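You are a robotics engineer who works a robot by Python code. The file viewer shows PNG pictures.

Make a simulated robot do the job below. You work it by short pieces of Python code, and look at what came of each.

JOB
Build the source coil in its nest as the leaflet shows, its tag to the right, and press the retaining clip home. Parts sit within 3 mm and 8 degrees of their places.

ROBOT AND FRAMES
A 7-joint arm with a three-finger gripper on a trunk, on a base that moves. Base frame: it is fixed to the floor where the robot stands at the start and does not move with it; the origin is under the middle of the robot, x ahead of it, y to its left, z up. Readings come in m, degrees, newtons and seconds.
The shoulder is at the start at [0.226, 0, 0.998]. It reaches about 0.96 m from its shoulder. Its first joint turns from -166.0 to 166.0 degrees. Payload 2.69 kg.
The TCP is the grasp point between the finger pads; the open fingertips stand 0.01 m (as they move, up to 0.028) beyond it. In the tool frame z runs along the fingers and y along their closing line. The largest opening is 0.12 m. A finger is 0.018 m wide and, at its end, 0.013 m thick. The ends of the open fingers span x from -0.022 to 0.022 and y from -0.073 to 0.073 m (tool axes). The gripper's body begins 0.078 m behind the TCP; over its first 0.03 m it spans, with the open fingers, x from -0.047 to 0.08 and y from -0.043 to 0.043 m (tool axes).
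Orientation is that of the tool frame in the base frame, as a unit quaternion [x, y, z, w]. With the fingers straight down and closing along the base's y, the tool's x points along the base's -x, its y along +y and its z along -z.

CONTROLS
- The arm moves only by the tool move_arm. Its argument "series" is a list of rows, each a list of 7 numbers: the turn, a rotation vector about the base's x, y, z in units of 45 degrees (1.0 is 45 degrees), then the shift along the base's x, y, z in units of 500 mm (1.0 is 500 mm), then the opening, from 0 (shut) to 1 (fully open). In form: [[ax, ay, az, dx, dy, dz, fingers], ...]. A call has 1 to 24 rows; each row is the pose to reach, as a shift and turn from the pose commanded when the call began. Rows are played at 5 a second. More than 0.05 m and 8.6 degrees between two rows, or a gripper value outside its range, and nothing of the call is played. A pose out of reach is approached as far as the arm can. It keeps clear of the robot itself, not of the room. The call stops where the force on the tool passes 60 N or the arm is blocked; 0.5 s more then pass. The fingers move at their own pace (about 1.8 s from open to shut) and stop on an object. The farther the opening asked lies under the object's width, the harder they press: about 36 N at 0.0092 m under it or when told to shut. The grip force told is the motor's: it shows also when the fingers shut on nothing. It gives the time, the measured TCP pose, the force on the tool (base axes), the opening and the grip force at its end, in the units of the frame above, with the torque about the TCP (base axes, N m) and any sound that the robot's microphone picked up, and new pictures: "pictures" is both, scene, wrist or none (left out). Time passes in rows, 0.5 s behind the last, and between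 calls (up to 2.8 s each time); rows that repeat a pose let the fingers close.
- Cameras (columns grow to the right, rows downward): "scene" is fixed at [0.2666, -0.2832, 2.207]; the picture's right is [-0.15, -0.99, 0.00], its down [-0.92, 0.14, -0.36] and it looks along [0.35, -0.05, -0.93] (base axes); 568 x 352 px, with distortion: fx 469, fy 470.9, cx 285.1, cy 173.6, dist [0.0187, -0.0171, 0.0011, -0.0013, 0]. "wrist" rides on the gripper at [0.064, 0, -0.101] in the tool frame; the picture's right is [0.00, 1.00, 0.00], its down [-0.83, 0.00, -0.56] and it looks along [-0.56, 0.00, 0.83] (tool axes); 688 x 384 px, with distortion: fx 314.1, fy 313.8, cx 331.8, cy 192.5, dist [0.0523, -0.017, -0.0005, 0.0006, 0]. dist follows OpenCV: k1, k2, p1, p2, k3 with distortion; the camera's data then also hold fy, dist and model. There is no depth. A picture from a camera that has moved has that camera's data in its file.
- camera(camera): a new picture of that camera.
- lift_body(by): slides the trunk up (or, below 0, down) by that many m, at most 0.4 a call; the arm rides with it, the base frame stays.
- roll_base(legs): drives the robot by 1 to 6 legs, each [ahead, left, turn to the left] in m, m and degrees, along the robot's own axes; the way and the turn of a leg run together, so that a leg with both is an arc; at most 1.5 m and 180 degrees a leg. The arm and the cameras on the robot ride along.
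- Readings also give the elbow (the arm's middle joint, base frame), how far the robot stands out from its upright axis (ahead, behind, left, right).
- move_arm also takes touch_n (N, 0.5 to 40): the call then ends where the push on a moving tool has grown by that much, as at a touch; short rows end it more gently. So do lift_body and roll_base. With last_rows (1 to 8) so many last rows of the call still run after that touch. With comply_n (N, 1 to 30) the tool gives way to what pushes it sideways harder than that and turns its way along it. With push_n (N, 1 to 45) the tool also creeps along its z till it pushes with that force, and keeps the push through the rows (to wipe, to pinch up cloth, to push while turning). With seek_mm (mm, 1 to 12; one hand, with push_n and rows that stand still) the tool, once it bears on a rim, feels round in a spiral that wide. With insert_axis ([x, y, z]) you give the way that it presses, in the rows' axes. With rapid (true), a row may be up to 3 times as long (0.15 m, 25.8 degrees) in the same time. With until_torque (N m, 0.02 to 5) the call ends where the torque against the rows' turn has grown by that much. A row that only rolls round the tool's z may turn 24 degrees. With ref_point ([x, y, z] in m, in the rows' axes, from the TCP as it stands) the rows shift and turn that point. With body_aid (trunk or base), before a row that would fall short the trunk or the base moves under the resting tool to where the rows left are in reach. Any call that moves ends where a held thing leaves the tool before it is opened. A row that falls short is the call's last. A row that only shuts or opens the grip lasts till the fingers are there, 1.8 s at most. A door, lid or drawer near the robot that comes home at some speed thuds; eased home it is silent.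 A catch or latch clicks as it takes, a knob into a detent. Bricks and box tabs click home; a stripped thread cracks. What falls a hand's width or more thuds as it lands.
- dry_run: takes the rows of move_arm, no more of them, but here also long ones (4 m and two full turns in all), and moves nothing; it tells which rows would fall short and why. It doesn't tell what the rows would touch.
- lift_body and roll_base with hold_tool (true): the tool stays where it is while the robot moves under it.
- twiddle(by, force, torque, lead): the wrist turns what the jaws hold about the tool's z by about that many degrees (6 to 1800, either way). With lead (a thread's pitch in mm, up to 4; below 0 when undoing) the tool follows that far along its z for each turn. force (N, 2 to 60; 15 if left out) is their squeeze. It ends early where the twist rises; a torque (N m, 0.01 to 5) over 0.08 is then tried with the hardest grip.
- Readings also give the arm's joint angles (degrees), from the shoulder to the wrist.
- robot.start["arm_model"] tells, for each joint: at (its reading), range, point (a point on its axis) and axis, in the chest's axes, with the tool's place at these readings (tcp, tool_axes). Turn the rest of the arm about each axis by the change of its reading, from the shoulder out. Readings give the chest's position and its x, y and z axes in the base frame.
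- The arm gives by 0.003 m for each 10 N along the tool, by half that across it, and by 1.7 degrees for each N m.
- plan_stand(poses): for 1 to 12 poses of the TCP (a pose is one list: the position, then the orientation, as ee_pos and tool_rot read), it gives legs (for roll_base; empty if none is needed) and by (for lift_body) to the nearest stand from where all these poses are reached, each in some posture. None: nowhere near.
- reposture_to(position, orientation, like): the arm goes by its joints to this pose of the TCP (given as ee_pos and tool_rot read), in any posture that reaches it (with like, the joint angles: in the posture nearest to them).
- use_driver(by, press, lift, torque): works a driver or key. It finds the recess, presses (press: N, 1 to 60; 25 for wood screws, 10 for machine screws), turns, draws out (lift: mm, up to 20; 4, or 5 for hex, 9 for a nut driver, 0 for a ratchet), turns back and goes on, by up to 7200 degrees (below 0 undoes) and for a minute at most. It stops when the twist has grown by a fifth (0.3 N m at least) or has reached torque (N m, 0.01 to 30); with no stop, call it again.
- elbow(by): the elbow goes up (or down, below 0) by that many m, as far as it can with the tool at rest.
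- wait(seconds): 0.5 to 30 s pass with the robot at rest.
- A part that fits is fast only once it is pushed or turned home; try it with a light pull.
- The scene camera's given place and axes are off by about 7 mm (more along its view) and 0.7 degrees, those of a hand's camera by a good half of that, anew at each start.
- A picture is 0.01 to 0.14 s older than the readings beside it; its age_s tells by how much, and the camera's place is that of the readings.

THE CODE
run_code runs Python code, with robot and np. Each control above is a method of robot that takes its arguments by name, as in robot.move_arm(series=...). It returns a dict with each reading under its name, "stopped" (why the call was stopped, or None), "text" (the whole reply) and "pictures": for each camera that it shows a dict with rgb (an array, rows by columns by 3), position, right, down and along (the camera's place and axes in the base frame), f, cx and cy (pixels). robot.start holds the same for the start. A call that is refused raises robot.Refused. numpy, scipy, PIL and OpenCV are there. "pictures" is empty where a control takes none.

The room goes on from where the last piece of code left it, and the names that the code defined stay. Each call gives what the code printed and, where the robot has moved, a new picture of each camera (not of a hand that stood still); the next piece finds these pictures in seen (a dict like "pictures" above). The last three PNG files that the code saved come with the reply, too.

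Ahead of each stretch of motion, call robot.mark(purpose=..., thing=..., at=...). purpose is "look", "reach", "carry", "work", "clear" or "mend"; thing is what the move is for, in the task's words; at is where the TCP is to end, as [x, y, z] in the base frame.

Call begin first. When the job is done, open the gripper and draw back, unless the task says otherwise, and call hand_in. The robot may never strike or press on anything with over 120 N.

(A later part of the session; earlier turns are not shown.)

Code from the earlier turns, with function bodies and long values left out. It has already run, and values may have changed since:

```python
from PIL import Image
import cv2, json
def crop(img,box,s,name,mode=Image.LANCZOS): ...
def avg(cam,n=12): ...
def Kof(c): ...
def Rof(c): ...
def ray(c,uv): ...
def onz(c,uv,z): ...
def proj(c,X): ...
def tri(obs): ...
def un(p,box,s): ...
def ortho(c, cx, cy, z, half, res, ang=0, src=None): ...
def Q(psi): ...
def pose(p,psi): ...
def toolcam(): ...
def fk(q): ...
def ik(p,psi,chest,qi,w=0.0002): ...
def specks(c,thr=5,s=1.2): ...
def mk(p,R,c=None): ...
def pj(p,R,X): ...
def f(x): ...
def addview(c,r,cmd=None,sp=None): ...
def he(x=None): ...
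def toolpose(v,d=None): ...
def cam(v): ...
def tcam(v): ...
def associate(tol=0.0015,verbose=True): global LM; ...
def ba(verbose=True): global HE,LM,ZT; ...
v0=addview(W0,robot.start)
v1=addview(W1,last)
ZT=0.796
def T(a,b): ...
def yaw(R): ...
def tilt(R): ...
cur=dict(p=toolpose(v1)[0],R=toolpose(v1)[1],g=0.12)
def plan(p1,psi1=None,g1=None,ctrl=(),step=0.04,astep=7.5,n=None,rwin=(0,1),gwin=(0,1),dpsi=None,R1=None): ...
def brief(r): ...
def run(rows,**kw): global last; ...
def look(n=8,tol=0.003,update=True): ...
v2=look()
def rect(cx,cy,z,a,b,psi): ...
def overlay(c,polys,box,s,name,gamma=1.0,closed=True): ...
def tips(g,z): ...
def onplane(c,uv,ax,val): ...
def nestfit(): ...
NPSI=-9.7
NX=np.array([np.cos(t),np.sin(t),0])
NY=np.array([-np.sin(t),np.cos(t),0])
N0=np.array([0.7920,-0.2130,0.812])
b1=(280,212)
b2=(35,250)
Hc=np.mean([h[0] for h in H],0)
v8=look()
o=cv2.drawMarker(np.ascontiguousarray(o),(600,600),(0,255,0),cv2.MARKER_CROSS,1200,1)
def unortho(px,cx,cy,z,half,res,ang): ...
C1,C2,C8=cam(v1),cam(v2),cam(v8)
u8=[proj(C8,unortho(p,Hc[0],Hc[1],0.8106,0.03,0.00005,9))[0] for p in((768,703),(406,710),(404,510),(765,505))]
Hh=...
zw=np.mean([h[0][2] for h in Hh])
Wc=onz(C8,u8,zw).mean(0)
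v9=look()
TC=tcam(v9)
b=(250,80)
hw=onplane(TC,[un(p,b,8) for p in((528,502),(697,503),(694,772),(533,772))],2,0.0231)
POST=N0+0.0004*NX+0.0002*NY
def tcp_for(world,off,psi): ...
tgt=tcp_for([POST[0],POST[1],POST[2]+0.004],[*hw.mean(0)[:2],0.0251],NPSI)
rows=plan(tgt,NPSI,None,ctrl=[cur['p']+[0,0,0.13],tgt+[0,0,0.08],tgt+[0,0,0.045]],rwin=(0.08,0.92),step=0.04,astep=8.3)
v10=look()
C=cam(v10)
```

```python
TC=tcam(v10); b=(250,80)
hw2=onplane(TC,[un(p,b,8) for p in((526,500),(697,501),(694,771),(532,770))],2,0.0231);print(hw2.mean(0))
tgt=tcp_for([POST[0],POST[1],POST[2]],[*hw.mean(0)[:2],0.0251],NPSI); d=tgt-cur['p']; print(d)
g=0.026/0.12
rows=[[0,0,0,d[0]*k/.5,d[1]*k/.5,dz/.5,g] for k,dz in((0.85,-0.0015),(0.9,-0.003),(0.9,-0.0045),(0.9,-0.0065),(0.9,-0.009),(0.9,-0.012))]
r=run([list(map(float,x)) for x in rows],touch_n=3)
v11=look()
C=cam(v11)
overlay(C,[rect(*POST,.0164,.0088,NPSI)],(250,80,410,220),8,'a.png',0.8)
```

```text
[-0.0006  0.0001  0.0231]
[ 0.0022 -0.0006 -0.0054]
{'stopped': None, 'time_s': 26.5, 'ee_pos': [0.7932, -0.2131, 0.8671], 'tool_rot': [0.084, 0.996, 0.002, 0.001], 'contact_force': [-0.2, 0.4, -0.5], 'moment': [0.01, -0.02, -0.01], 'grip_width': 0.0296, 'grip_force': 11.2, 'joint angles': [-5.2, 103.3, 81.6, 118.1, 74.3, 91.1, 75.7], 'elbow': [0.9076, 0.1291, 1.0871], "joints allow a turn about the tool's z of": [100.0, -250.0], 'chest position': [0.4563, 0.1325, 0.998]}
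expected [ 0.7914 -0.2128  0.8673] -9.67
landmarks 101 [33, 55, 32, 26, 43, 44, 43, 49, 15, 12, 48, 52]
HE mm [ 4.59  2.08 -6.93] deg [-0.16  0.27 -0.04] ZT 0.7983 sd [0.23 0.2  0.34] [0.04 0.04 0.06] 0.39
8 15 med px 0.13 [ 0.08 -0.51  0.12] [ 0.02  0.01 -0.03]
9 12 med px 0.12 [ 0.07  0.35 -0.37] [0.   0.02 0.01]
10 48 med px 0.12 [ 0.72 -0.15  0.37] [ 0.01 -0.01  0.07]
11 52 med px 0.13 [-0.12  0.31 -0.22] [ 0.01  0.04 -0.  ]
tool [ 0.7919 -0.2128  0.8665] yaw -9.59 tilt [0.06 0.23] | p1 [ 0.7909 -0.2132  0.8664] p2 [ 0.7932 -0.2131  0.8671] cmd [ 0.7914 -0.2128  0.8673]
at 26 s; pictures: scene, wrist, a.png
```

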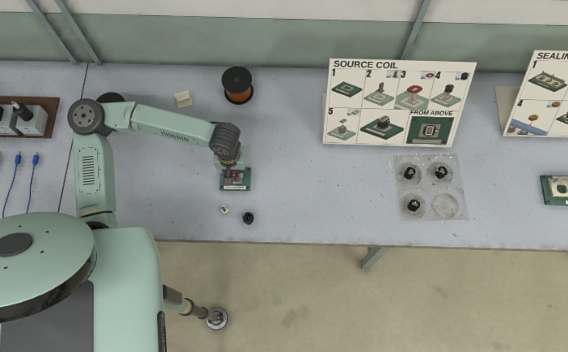

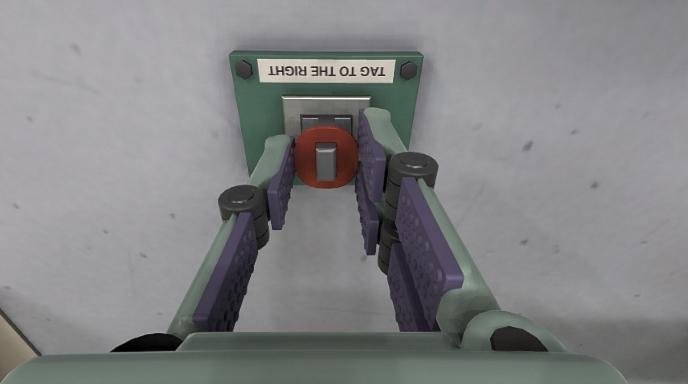

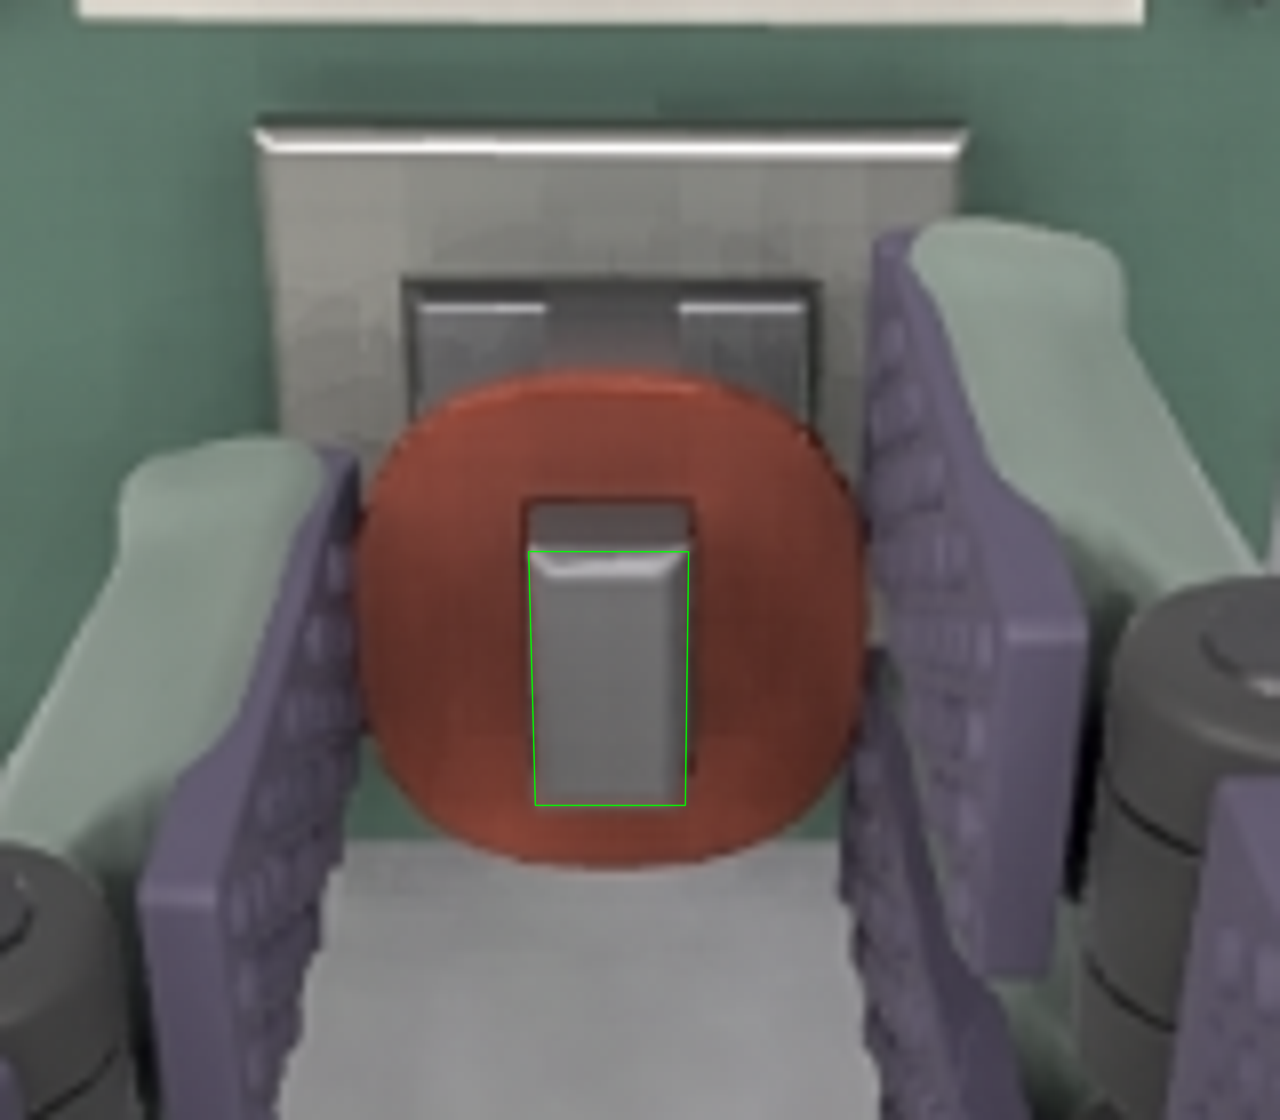

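```python
dz=0.8410-cur['p'][2]
rows=[[0,0,0,-0.0002/.5,0,dz*k/.5,g] for k in (0.18,0.36,0.54,0.72,0.88,1.0)]
r=run([list(map(float,x)) for x in rows],touch_n=4)
v12=look()
C=cam(v12)
overlay(C,[rect(*POST,.0164,.0088,NPSI)],(250,80,410,220),8,'a.png',0.8)
```

```text
{'stopped': "stopped in row 6: the force on the tool changed by as much as was asked; the commanded pose now lies on the row's line, as far along as the tool got", 'time_s': 28.4, 'ee_pos': [0.791, -0.2137, 0.8421], 'tool_rot': [0.084, 0.996, 0.002, 0.001], 'contact_force': [-0.4, -0.9, 0.7], 'moment': [0.0, 0.0, 0.0], 'grip_width': 0.0296, 'grip_force': 10.0, 'joint angles': [-5.0, 101.8, 84.3, 119.1, 76.9, 89.3, 75.1], 'elbow': [0.9103, 0.128, 1.0773], "joints allow a turn about the tool's z of": [100.0, -250.0], 'chest position': [0.4564, 0.1325, 0.998], 'stopped in row 6': "the force on the tool changed by as much as was asked; the commanded pose now lies on the row's line, as far along as the tool got"}
f: [100.0, -250.0]
trunk travel left (down, up): [-0.576, 0.038]
robot x, y, heading: [0.3304, 0.1296, 0.0]
stands out: [0.65, 0.306, 0.306, 0.394]
chest position: [0.4564, 0.1325, 0.998]
chest axes: [[1.0, 0.0, 0.0], [0.0, 1.0, 0.0], [0.0, 0.0, 1.0]]
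stopped in row 6: the force on the tool changed by as much as was asked; the commanded pose now lies on the row's line, as far along as the tool got
expected [ 0.791  -0.2137  0.8421] -9.64
landmarks 102 [33, 55, 32, 26, 44, 45, 43, 49, 15, 12, 48, 52, 34]
HE mm [ 4.58  2.07 -6.95] deg [-0.16  0.27 -0.04] ZT 0.7983 sd [0.23 0.2  0.34] [0.04 0.04 0.06] 0.39
9 12 med px 0.12 [ 0.08  0.36 -0.38] [0.01 0.02 0.01]
10 48 med px 0.12 [ 0.76 -0.15  0.34] [ 0.01 -0.02  0.07]
11 52 med px 0.13 [-0.09  0.34 -0.25] [ 0.01  0.03 -0.  ]
12 34 med px 0.13 [-0.26 -0.22  0.21] [ 0.03  0.06 -0.01]
tool [ 0.7916 -0.2135  0.8427] yaw -9.56 tilt [0.07 0.19] | p1 [ 0.7927 -0.2129  0.8428] p2 [ 0.791  -0.2137  0.8421] cmd [ 0.791  -0.2137  0.8421]
at 28 s; pictures: scene, wrist, a.png
```

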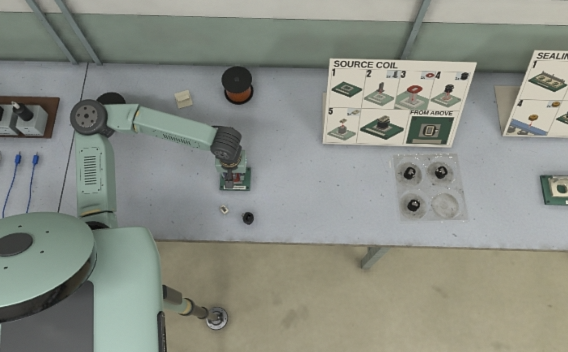

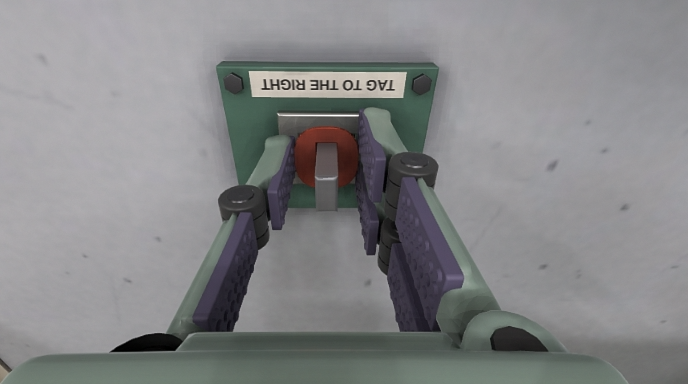

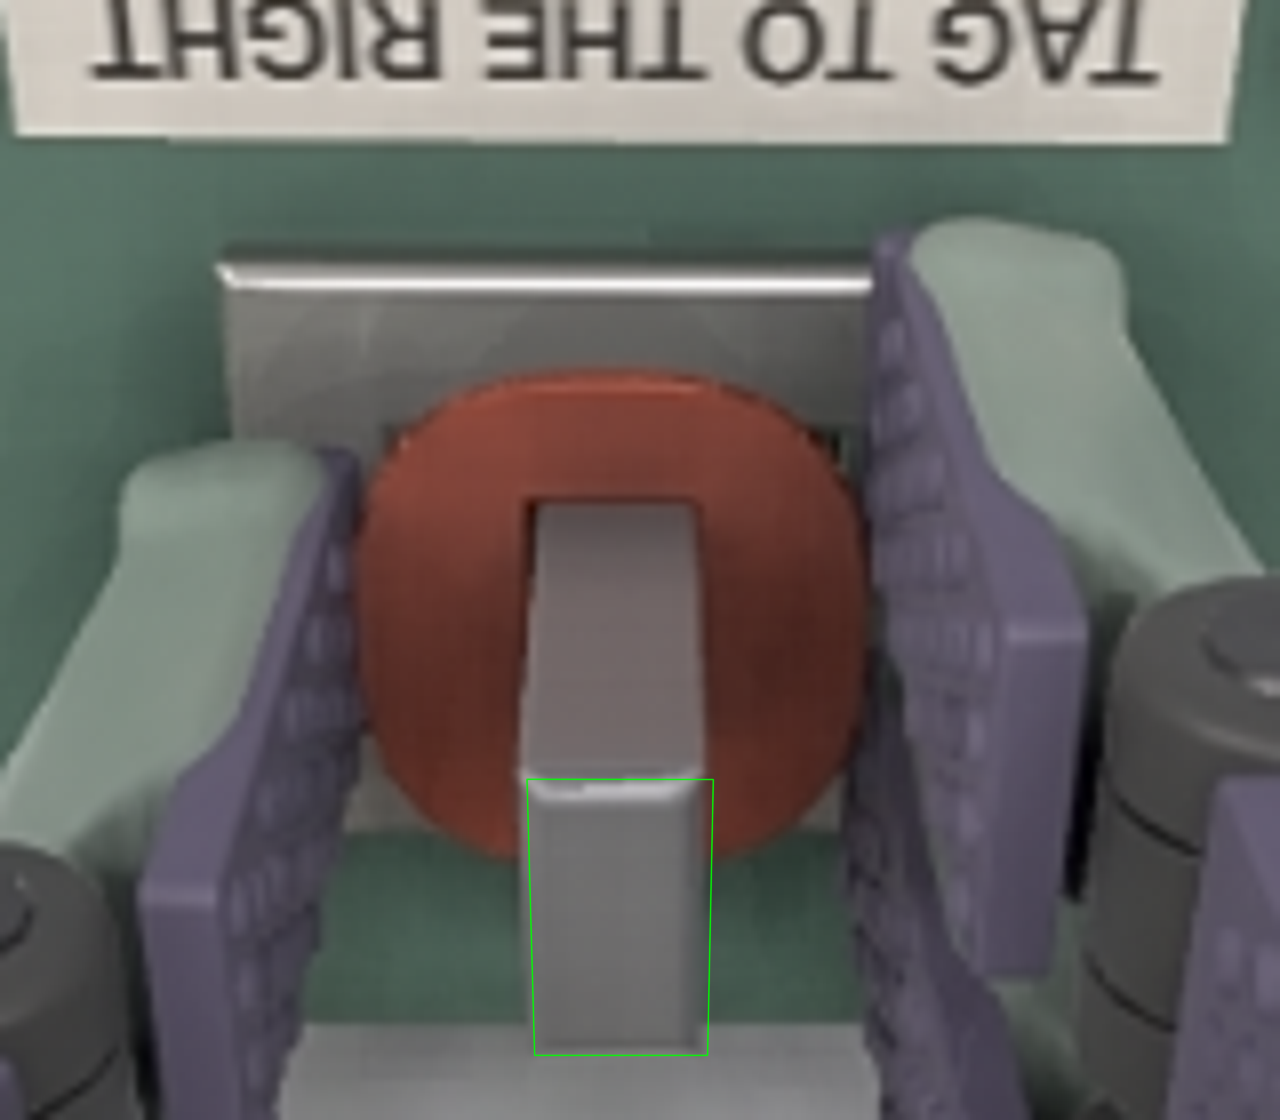

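```python
robot.mark(purpose="clear",thing="washer",at=[0.7916,-0.2135,0.90])
rows=[[0,0,0,0,0,0,0.037/.12],[0,0,0,0,0,0.002/.5,0.044/.12],[0,0,0,0,0,0.014/.5,0.048/.12],[0,0,0,0,0,0.038/.5,0.052/.12],[0,0,0,0,0,0.058/.5,0.054/.12]]
run(rows)
v13=look()
C=cam(v13)
def supel(cx,cy,z,a,b,psi,e=2.6,n=60):
    t=np.linspace(0,2*np.pi,n,endpoint=False); x=a/2*np.sign(np.cos(t))*np.abs(np.cos(t))**(2/e); y=b/2*np.sign(np.sin(t))*np.abs(np.sin(t))**(2/e)
    s=np.radians(psi); return np.c_[cx+x*np.cos(s)-y*np.sin(s),cy+x*np.sin(s)+y*np.cos(s),np.full(n,z)]
overlay(C,[rect(*POST,.0164,.0088,NPSI),supel(POST[0],POST[1],0.815,.0315,.030,NPSI)],(285,70,370,160),13,'a.png',0.8)
# coil and clip from the first wrist view
C0=cam(v0); bb=(262,162)
for z in (0.822,0.826,0.830):
    h=onz(C0,[un(p,bb,14) for p in((290,280),(365,325),(280,448),(192,402))],z); print(z,h.mean(0),np.linalg.norm(np.diff(h,axis=0),axis=1),onz(C0,un((420,447),bb,14),z))
h=onz(C0,[un(p,bb,14) for p in((990,470),(1120,640),(1008,700),(868,545))],0.803); print(h,h.mean(0),np.linalg.norm(np.diff(h,axis=0),axis=1))
o=np.hstack([ortho(C0,0.657,-0.241,z,0.03,0.0001) for z in (ZT,0.827)]); o=(255*(o/255.)**0.5).astype(np.uint8)
Image.fromarray(o).save('b.png')
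```

```text
{'stopped': None, 'time_s': 30.4, 'ee_pos': [0.7927, -0.2098, 0.9015], 'tool_rot': [0.085, 0.996, 0.001, 0.0], 'contact_force': [-0.2, 0.0, -0.2], 'moment': [0.02, -0.02, 0.0], 'grip_width': 0.0538, 'grip_force': 0.0, 'joint angles': [-5.5, 105.6, 77.8, 116.4, 70.7, 93.6, 76.5], 'elbow': [0.9028, 0.1295, 1.1037], "joints allow a turn about the tool's z of": [100.0, -250.0], 'chest position': [0.4564, 0.1324, 0.998]}
expected [ 0.7916 -0.2135  0.9007] -9.56
landmarks 106 [33, 57, 32, 26, 44, 45, 43, 51, 15, 12, 48, 53, 34, 47]
HE mm [ 4.55  2.08 -6.92] deg [-0.16  0.27 -0.03] ZT 0.7983 sd [0.23 0.2  0.34] [0.04 0.04 0.05] 0.39
10 48 med px 0.12 [ 0.74 -0.07  0.37] [ 0.01 -0.01  0.07]
11 53 med px 0.13 [-0.12  0.43 -0.22] [ 0.01  0.03 -0.  ]
12 34 med px 0.13 [-0.28 -0.15  0.23] [ 0.03  0.06 -0.01]
13 47 med px 0.09 [ 0.2  -0.64 -0.2 ] [-0.   -0.03 -0.02]
tool [ 0.7928 -0.2114  0.901 ] yaw -9.6 tilt [0.02 0.05] | p1 [ 0.7925 -0.2118  0.901 ] p2 [ 0.7927 -0.2098  0.9015] cmd [ 0.7916 -0.2135  0.9007]
0.822 [ 0.6567 -0.2383  0.822 ] [0.0088 0.0177 0.01  ] [[ 0.6667 -0.2252  0.822 ]]
0.826 [ 0.6541 -0.2376  0.826 ] [0.0087 0.0175 0.0099] [[ 0.664  -0.2246  0.826 ]]
0.83 [ 0.6515 -0.2369  0.83  ] [0.0086 0.0173 0.0098] [[ 0.6613 -0.224   0.83  ]]
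[[ 0.6824 -0.1672  0.803 ]
 [ 0.7051 -0.1528  0.803 ]
 [ 0.7134 -0.165   0.803 ]
 [ 0.6923 -0.1804  0.803 ]] [ 0.6983 -0.1663  0.803 ] [0.0269 0.0148 0.0261]
at 30 s; pictures: scene, wrist, a.png, b.png
```

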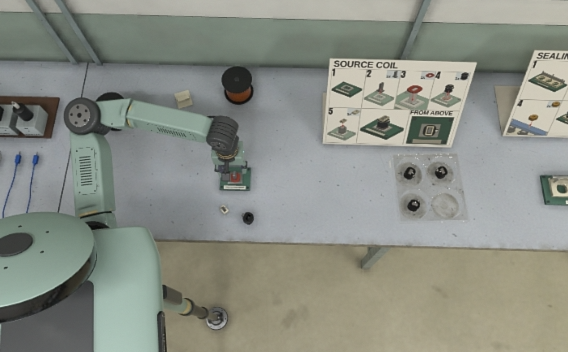

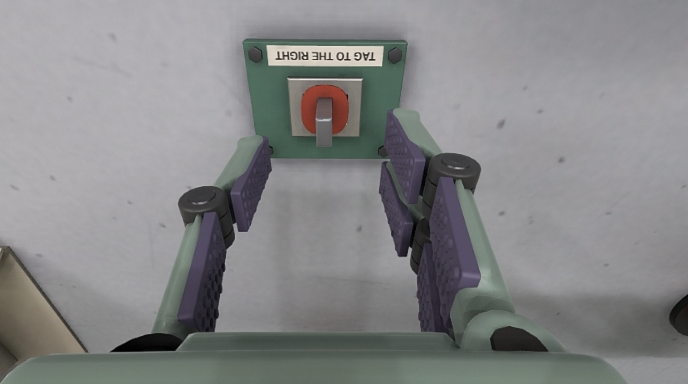

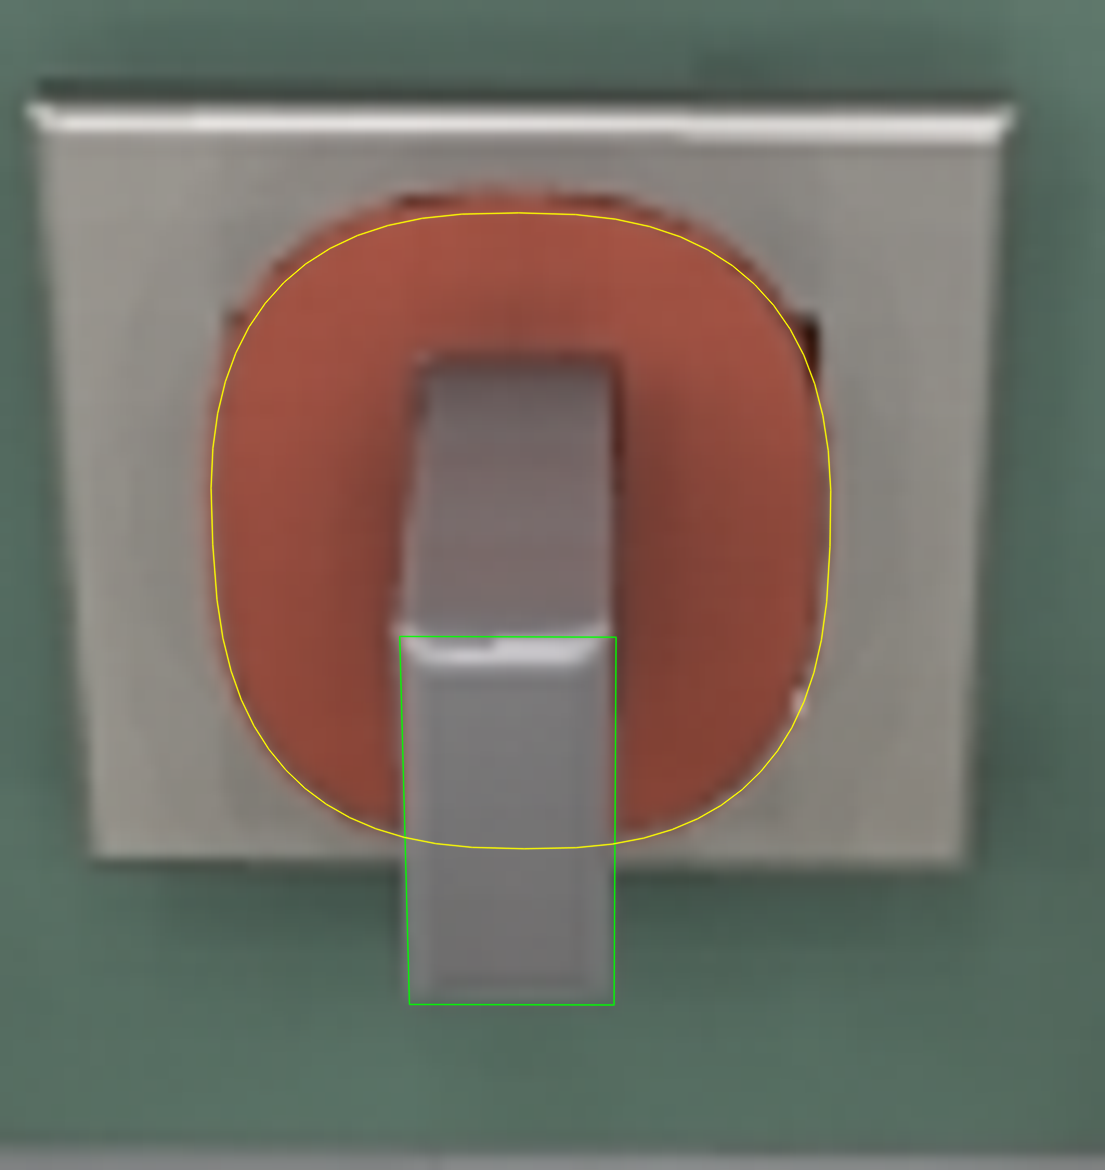

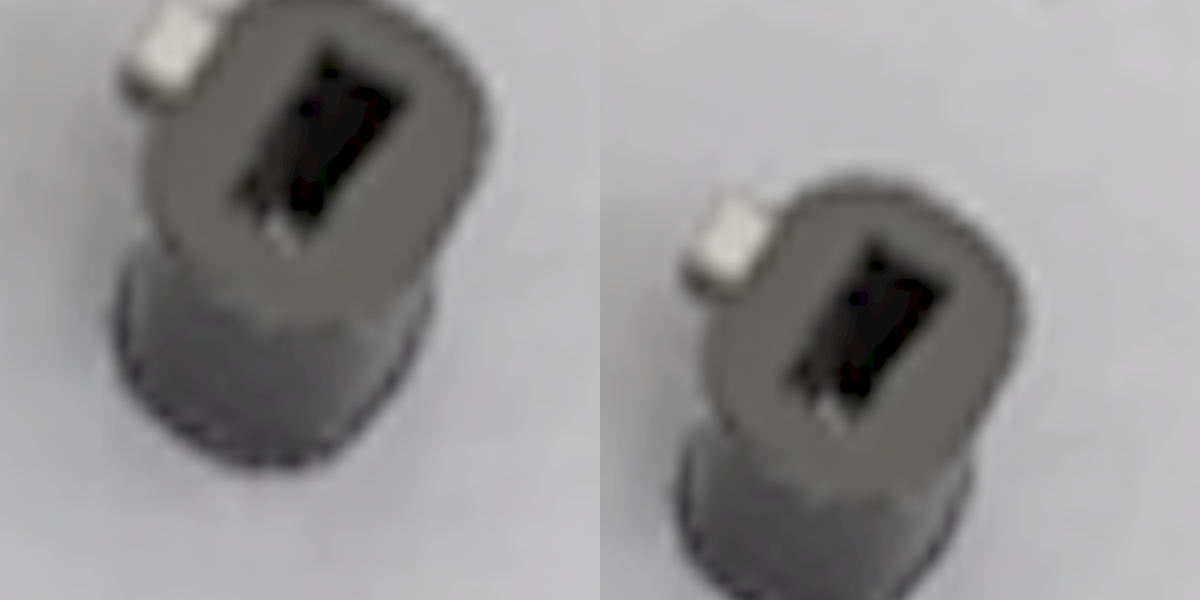

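```python
robot.mark(purpose="reach",thing="coil",at=[0.6548,-0.2378,0.830])
tgt=np.array([0.6548,-0.2378,0.868])
rows=plan(tgt,57,0.052,ctrl=[cur['p']+[-0.06,-0.01,0.015],tgt+[0,0,0.05],tgt+[0,0,0.03]],rwin=(0.0,0.92),step=0.04,astep=8.3)
print(len(rows),robot.dry_run(series=rows)['text'])
run(rows)
v14=look()
C=cam(v14)
crop(C['rgb'],(0,0,688,384),2,'b.png')
overlay(C,[rect(0.6548,-0.2378,0.825,.0177,.0098,-33),supel(0.6548,-0.2378,0.825,.032,.030,-33),supel(0.6548,-0.2378,ZT,.032,.030,-33)],(280,85,375,195),11,'a.png',0.5)
```

```text
12 every row is in reach
{'stopped': None, 'time_s': 33.3, 'ee_pos': [0.6539, -0.2406, 0.8692], 'tool_rot': [-0.476, 0.879, 0.001, -0.002], 'contact_force': [-0.8, 0.4, 0.3], 'moment': [0.0, 0.02, -0.01], 'grip_width': 0.0527, 'grip_force': 0.2, 'joint angles': [10.1, 107.9, 81.5, 124.2, 70.4, 86.7, -11.9], 'elbow': [0.8882, 0.0412, 1.1123], "joints allow a turn about the tool's z of": [190.0, -160.0], 'chest position': [0.4567, 0.132, 0.9982]}
expected [ 0.6548 -0.2378  0.868 ] 57.0
landmarks 113 [38, 57, 32, 26, 44, 44, 44, 52, 15, 12, 48, 53, 34, 48, 20]
HE mm [ 4.51  2.08 -6.88] deg [-0.16  0.27 -0.06] ZT 0.7982 sd [0.21 0.19 0.33] [0.04 0.04 0.05] 0.37
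11 53 med px 0.13 [-0.11  0.38 -0.21] [ 0.01  0.03 -0.  ]
12 34 med px 0.13 [-0.28 -0.2   0.24] [ 0.03  0.06 -0.01]
13 48 med px 0.1 [ 0.2  -0.67 -0.16] [-0.   -0.03 -0.01]
14 20 med px 0.12 [0.01 0.36 0.09] [ 0.03 -0.03 -0.  ]
tool [ 0.6542 -0.2402  0.8693] yaw 56.99 tilt [-0.2   0.04] | p1 [ 0.6545 -0.2405  0.8693] p2 [ 0.6539 -0.2406  0.8692] cmd [ 0.6548 -0.2378  0.868 ]
at 33 s; pictures: scene, wrist, b.png, a.png
```

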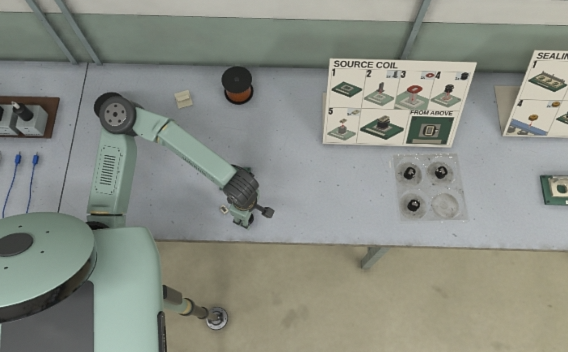

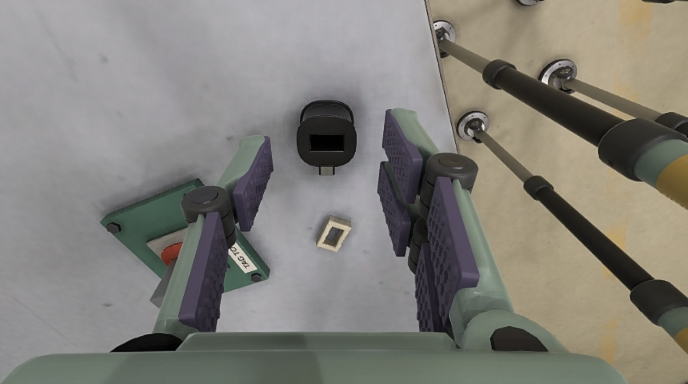

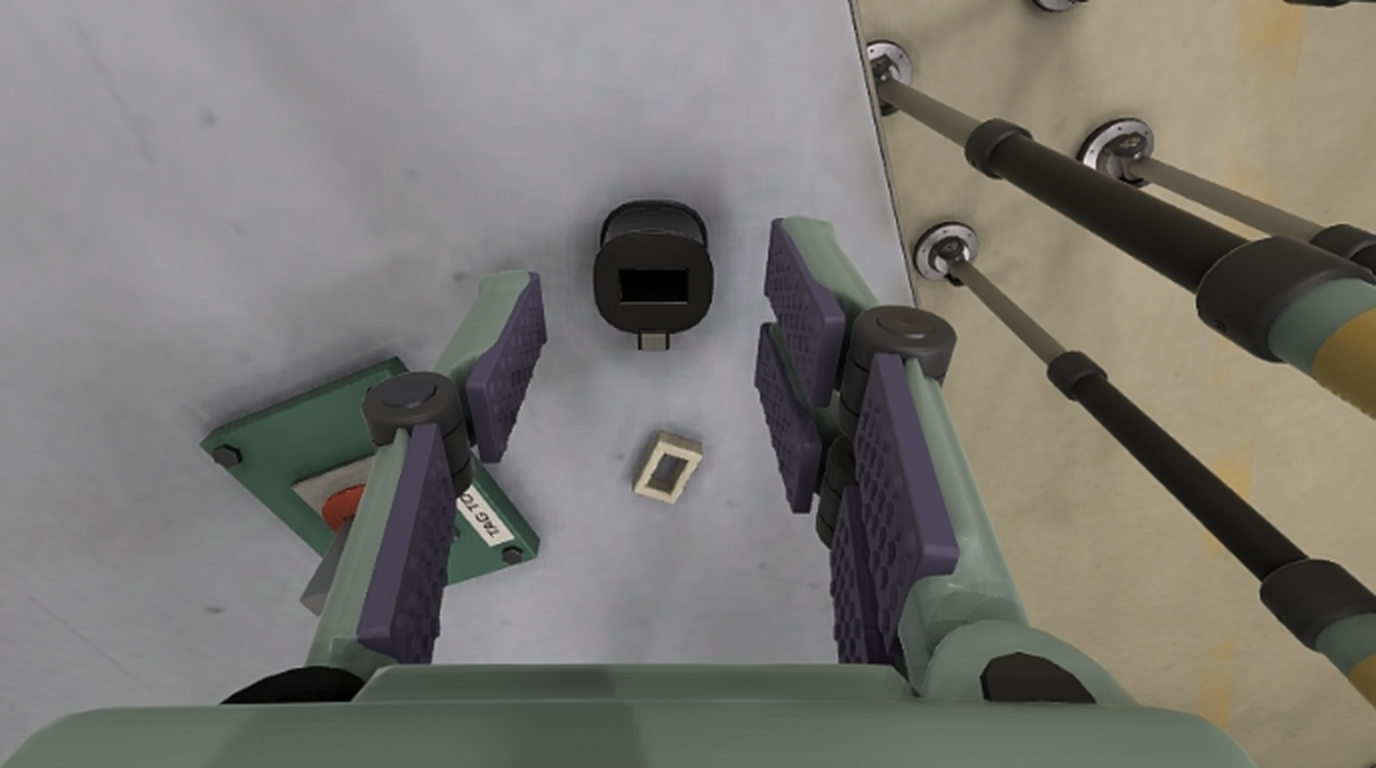

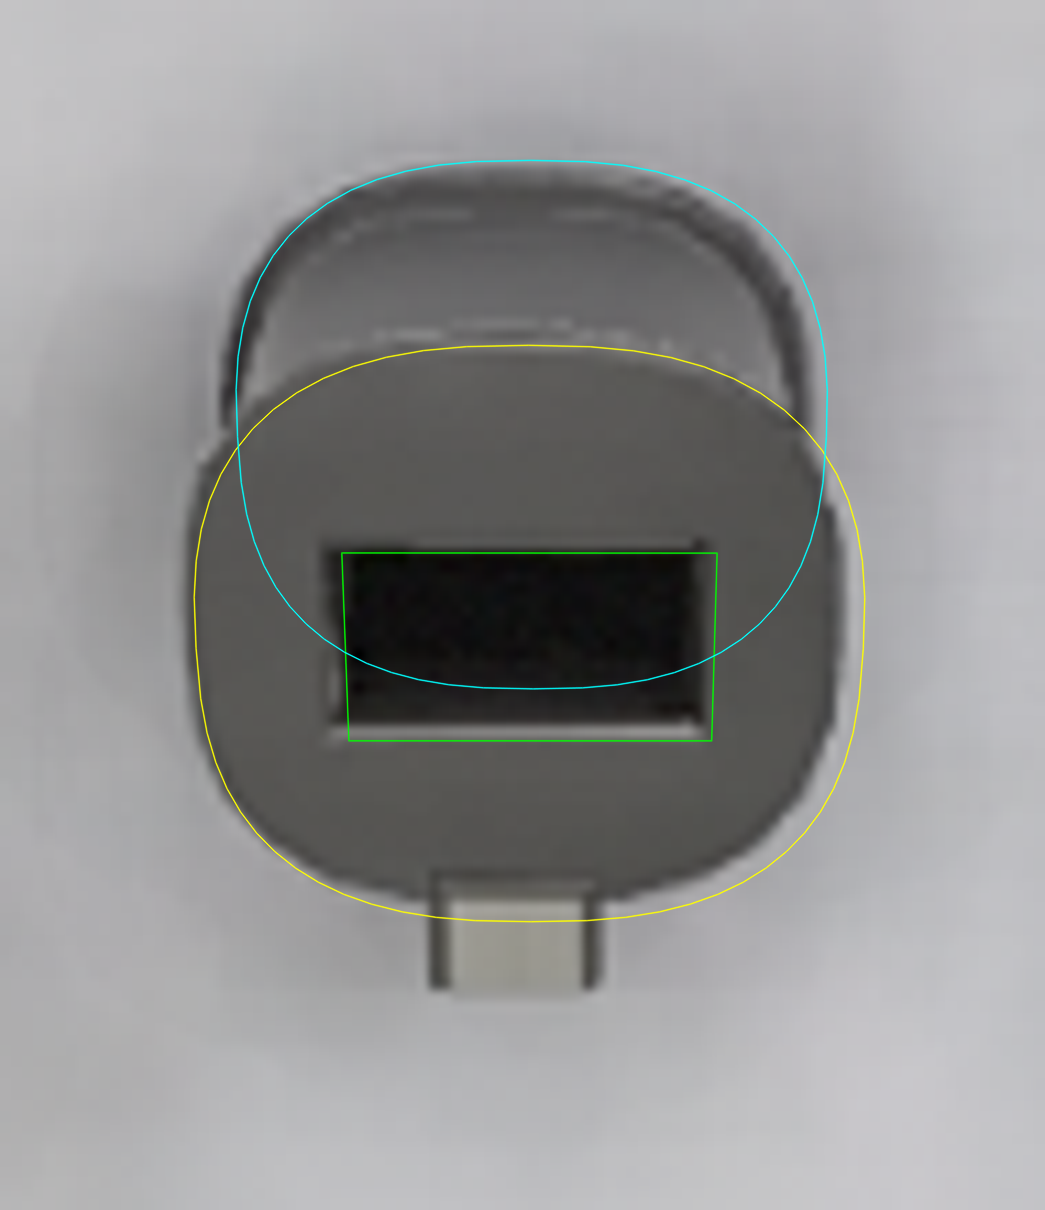

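```python
C0=cam(v0);C=cam(v14);b=(280,85)
uu=[un(p,b,11) for p in((710,540),(706,741),(327,741),(322,540))]
Hh=[tri([(C0,un(a,bb,14)),(C,u)]) for a,u in zip(((290,280),(365,325),(280,448),(192,402)),uu)]
for h in Hh: print(*h)
zc=np.mean([h[0][2] for h in Hh]); hc=onz(C,uu,zc); print(hc.mean(0),np.linalg.norm(np.diff(hc,axis=0),axis=1))
for z in (0.823,0.824,0.825):
    print(z,onz(C,uu,z).mean(0), (onz(C,[un((515,170),b,11),],ZT)-onz(C,uu,z).mean(0))[0,:2]@[np.cos(1.0),np.sin(1.0)],(onz(C,[un((515,908),b,11),],z)-onz(C,uu,z).mean(0))[0,:2]@[np.cos(1.0),np.sin(1.0)])
cc=onz(C,uu,0.824).mean(0)
tgt=np.array([cc[0],cc[1],0.8305])
rows=plan(tgt,57,0.041,n=4)
rows+= [rows[-1][:6]+[0.024/0.12]]*2
run(rows)
v15=look()
C=cam(v15)
overlay(C,[rect(*cc,.0182,.0104,-33),supel(*cc,.0314,.029,-33),supel(cc[0],cc[1],ZT,.0314,.029,-33)],(250,90,410,240),8,'a.png',0.5)
```

```text
[ 0.6454 -0.2368  0.8235] [array([-0.23, -0.32]), array([-0.33,  0.99])]
[ 0.6501 -0.2292  0.8253] [array([0.06, 0.09]), array([ 0.1 , -0.26])]
[ 0.6657 -0.239   0.8242] [array([0.12, 0.21]), array([ 0.24, -0.59])]
[ 0.6602 -0.2474  0.8238] [array([0.04, 0.07]), array([ 0.07, -0.2 ])]
[ 0.6554 -0.2381  0.8242] [0.0105 0.0186 0.0105]
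0.823 [ 0.6557 -0.2376  0.823 ] -0.015105507516013236 0.014725709435777702
0.824 [ 0.6554 -0.238   0.824 ] -0.014641498430427325 0.014630286253853235
0.825 [ 0.6552 -0.2384  0.825 ] -0.014177489344841305 0.014534863071928897
{'stopped': None, 'time_s': 35.5, 'ee_pos': [0.6558, -0.2353, 0.8306], 'tool_rot': [-0.476, 0.88, -0.001, 0.002], 'contact_force': [-0.5, 0.4, -0.2], 'mean force': [0.17, 0.07, 0.01], 'moment': [-0.01, 0.01, 0.02], 'grip_width': 0.0308, 'grip_force': 20.8, 'joint angles': [10.1, 105.9, 86.5, 126.6, 75.4, 83.6, -13.1], 'elbow': [0.8896, 0.0362, 1.0981], "joints allow a turn about the tool's z of": [180.0, -160.0], 'chest position': [0.4567, 0.132, 0.9982]}
expected [ 0.6554 -0.238   0.8305] 57.0
landmarks 115 [38, 57, 33, 26, 44, 44, 44, 52, 15, 12, 48, 53, 34, 48, 21, 10]
HE mm [ 4.51  2.05 -6.92] deg [-0.15  0.27 -0.05] ZT 0.7982 sd [0.2  0.18 0.33] [0.04 0.04 0.05] 0.37
12 34 med px 0.14 [-0.31 -0.19  0.25] [ 0.03  0.06 -0.01]
13 48 med px 0.09 [ 0.19 -0.67 -0.16] [-0.01 -0.03 -0.02]
14 21 med px 0.18 [-0.11  0.46  0.13] [ 0.03 -0.04 -0.01]
15 10 med px 0.23 [ 0.3  -0.22 -0.23] [-0.01  0.04  0.02]
tool [ 0.6562 -0.2361  0.8304] yaw 56.94 tilt [ 0.24 -0.01] | p1 [ 0.656  -0.2364  0.8307] p2 [ 0.6558 -0.2353  0.8306] cmd [ 0.6554 -0.238   0.8305]
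at 36 s; pictures: scene, wrist, a.png
```

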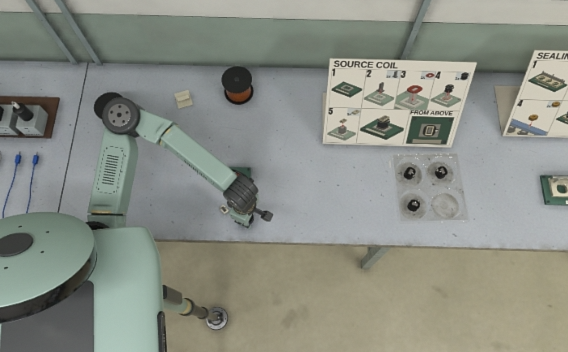

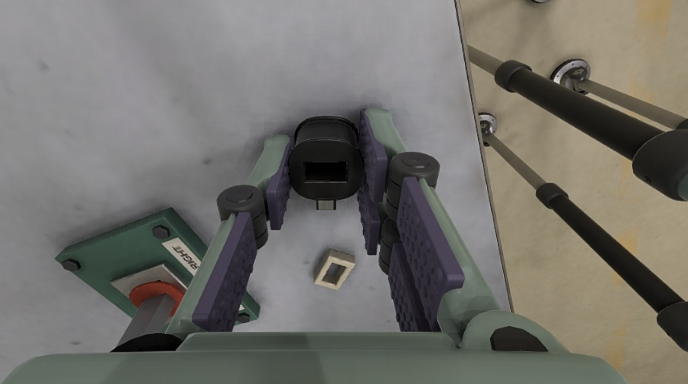

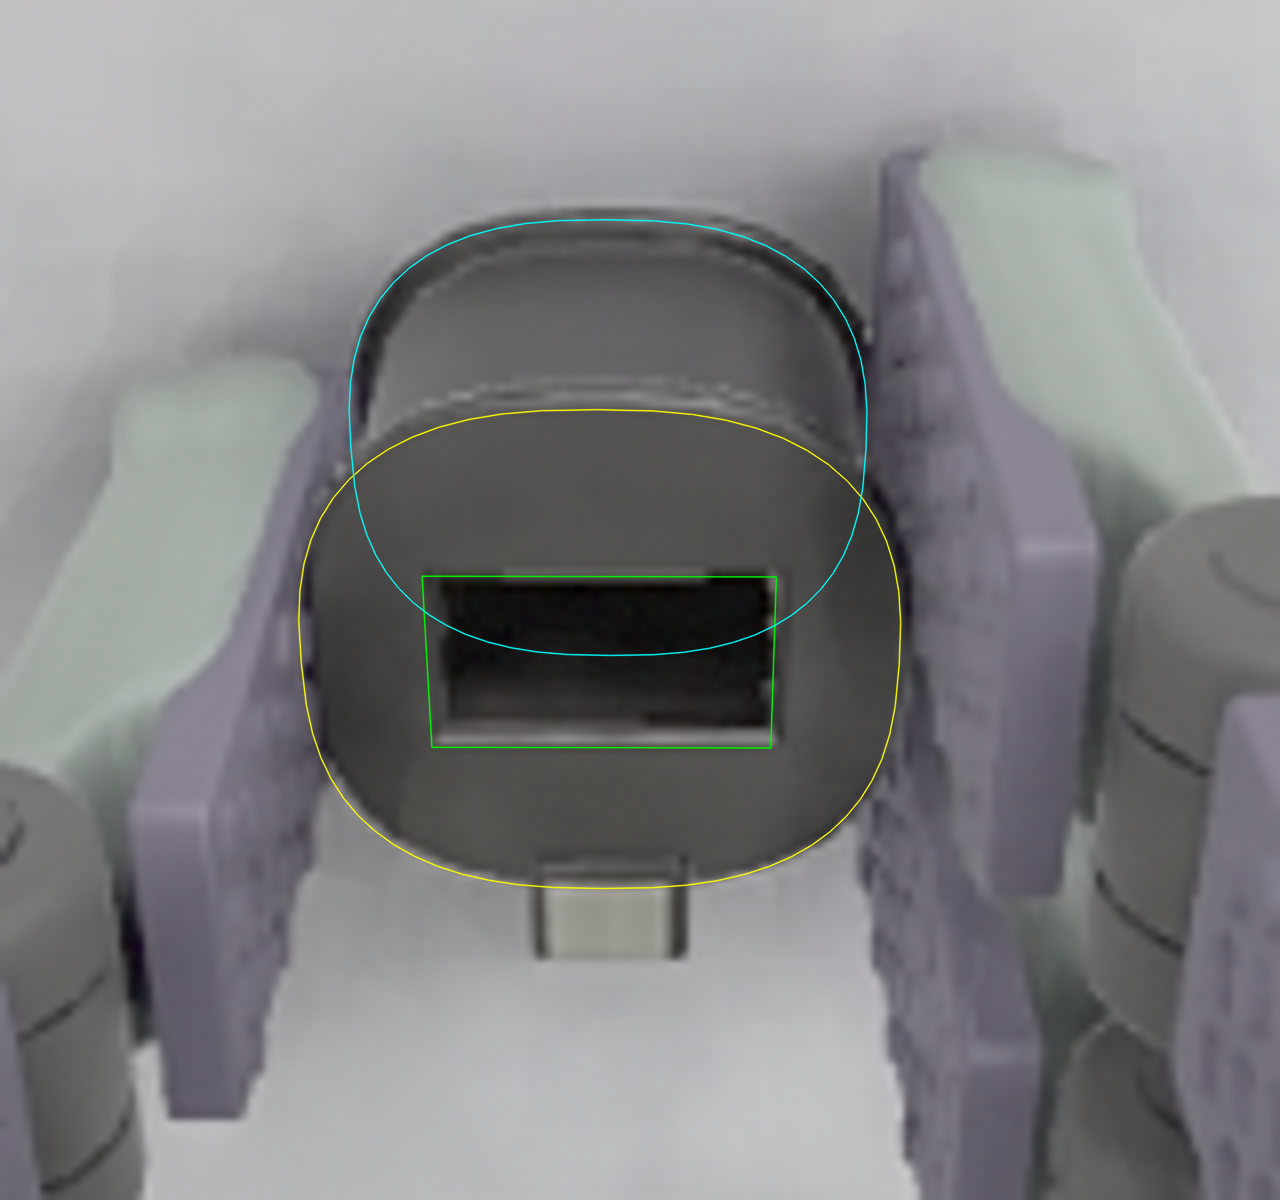

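```python
TC=tcam(v15); b=(250,90); p15,_=toolpose(v15); zt_c=p15[2]-0.824; zb_c=p15[2]-ZT
hcT=onplane(TC,[un(p,b,8) for p in((427,570),(787,571),(780,746),(432,745))],2,zt_c);print(hcT,hcT.mean(0),zb_c)
print(onplane(TC,[un((607,207),b,8)],2,zb_c))
offc=hcT.mean(0).copy(); offc[2]=zb_c
POST=N0+0.0002*NX+0.0*NY; POST[2]=0.8488
psi=NPSI-90
tgt=tcp_for(POST+[0,0,0.004],offc,psi); print(tgt)
rows=np.array(plan(tgt,psi,None,ctrl=[cur['p']+[0,0,0.12],tgt+[0,0,0.06],tgt+[0,0,0.04]],n=24))
st=np.array([0,3,6]+[8.2]*17+[5.5,2.5,0.5,0]); fr_=np.cumsum(st)/st.sum()
rows[:,:3]=fr_[:,None]*rows[-1,:3]; print(np.abs(np.diff(rows[:,2])).max()*45)
Pp=cur['p']+rows[:,3:6]*.5; print(np.c_[np.linalg.norm(Pp[:,:2]-POST[:2],axis=1),Pp[:,2]-zb_c][::2].T)
rows=rows.tolist(); print(robot.dry_run(series=rows)['text'])
```

```text
[[ 0.0076 -0.0092  0.0064]
 [ 0.0076  0.0093  0.0064]
 [-0.003   0.0092  0.0064]
 [-0.003  -0.0094  0.0064]] [ 0.0023 -0.      0.0064] 0.032216157218144637
[[ 0.0173 -0.0002  0.0322]]
[ 0.7918 -0.2153  0.885 ]
8.18636963753541
[[0.1378 0.1367 0.1329 0.1249 0.1115 0.093  0.0712 0.048  0.0259 0.0089 0.0027 0.0023]
 [0.8031 0.8162 0.8329 0.8514 0.8692 0.8838 0.8937 0.8981 0.8962 0.8863 0.8709 0.8577]]
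every row is in reach
at 36 s; pictures: scene, wrist
```

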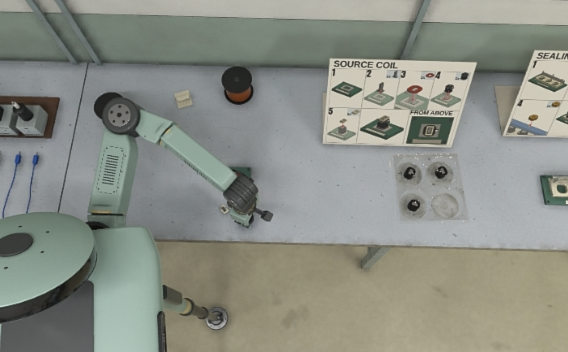

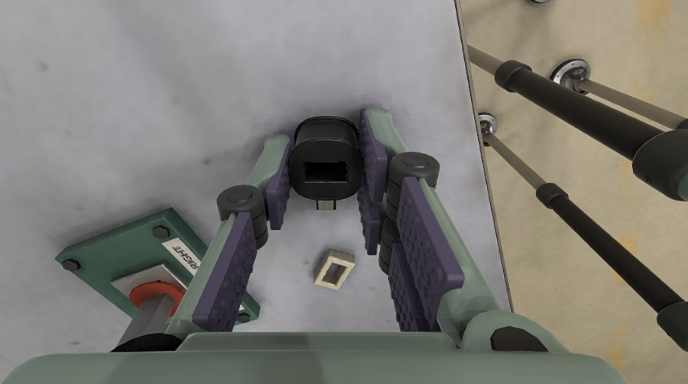

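```python
robot.mark(purpose="carry",thing="coil",at=[float(tgt[0]),float(tgt[1]),0.847])
run(rows)
v16=look()
C=cam(v16)
crop(C['rgb'],(0,0,688,384),2,'b.png')
overlay(C,[rect(*POST,.0164,.0088,NPSI),rect(N0[0],N0[1],0.8115,.038,.046,NPSI),rect(POST[0],POST[1],0.815,.0164,.0088,NPSI)],(250,70,410,220),8,'a.png',0.6)
```

```text
{'stopped': None, 'time_s': 40.7, 'ee_pos': [0.7911, -0.2149, 0.885], 'tool_rot': [0.764, 0.645, 0.0, 0.002], 'contact_force': [0.2, 1.4, 0.1], 'moment': [0.0, -0.05, 0.02], 'grip_width': 0.0308, 'grip_force': 20.8, 'joint angles': [-3.5, 98.2, 75.8, 117.0, 76.2, 98.5, 164.2], 'elbow': [0.9148, 0.1183, 1.0571], "joints allow a turn about the tool's z of": [10.0, -340.0], 'chest position': [0.4567, 0.1319, 0.9982]}
expected [ 0.7918 -0.2153  0.885 ] -99.7
landmarks 118 [41, 58, 32, 26, 44, 44, 44, 52, 15, 12, 48, 53, 34, 48, 21, 10, 20]
HE mm [ 4.46  2.16 -6.83] deg [-0.16  0.26 -0.05] ZT 0.7981 sd [0.18 0.17 0.32] [0.03 0.04 0.04] 0.36
13 48 med px 0.1 [ 0.13 -0.59 -0.14] [-0.   -0.03 -0.01]
14 21 med px 0.18 [-0.04  0.47  0.11] [ 0.02 -0.04 -0.  ]
15 10 med px 0.26 [ 0.38 -0.21 -0.25] [-0.01  0.05  0.02]
16 20 med px 0.15 [ 0.1  -0.61 -0.09] [-0.    0.03 -0.06]
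tool [ 0.7913 -0.2158  0.8848] yaw -99.65 tilt [ 0.08 -0.19] | p1 [ 0.7913 -0.2155  0.8847] p2 [ 0.7911 -0.2149  0.885 ] cmd [ 0.7918 -0.2153  0.885 ]
at 41 s; pictures: scene, wrist, b.png, a.png
```

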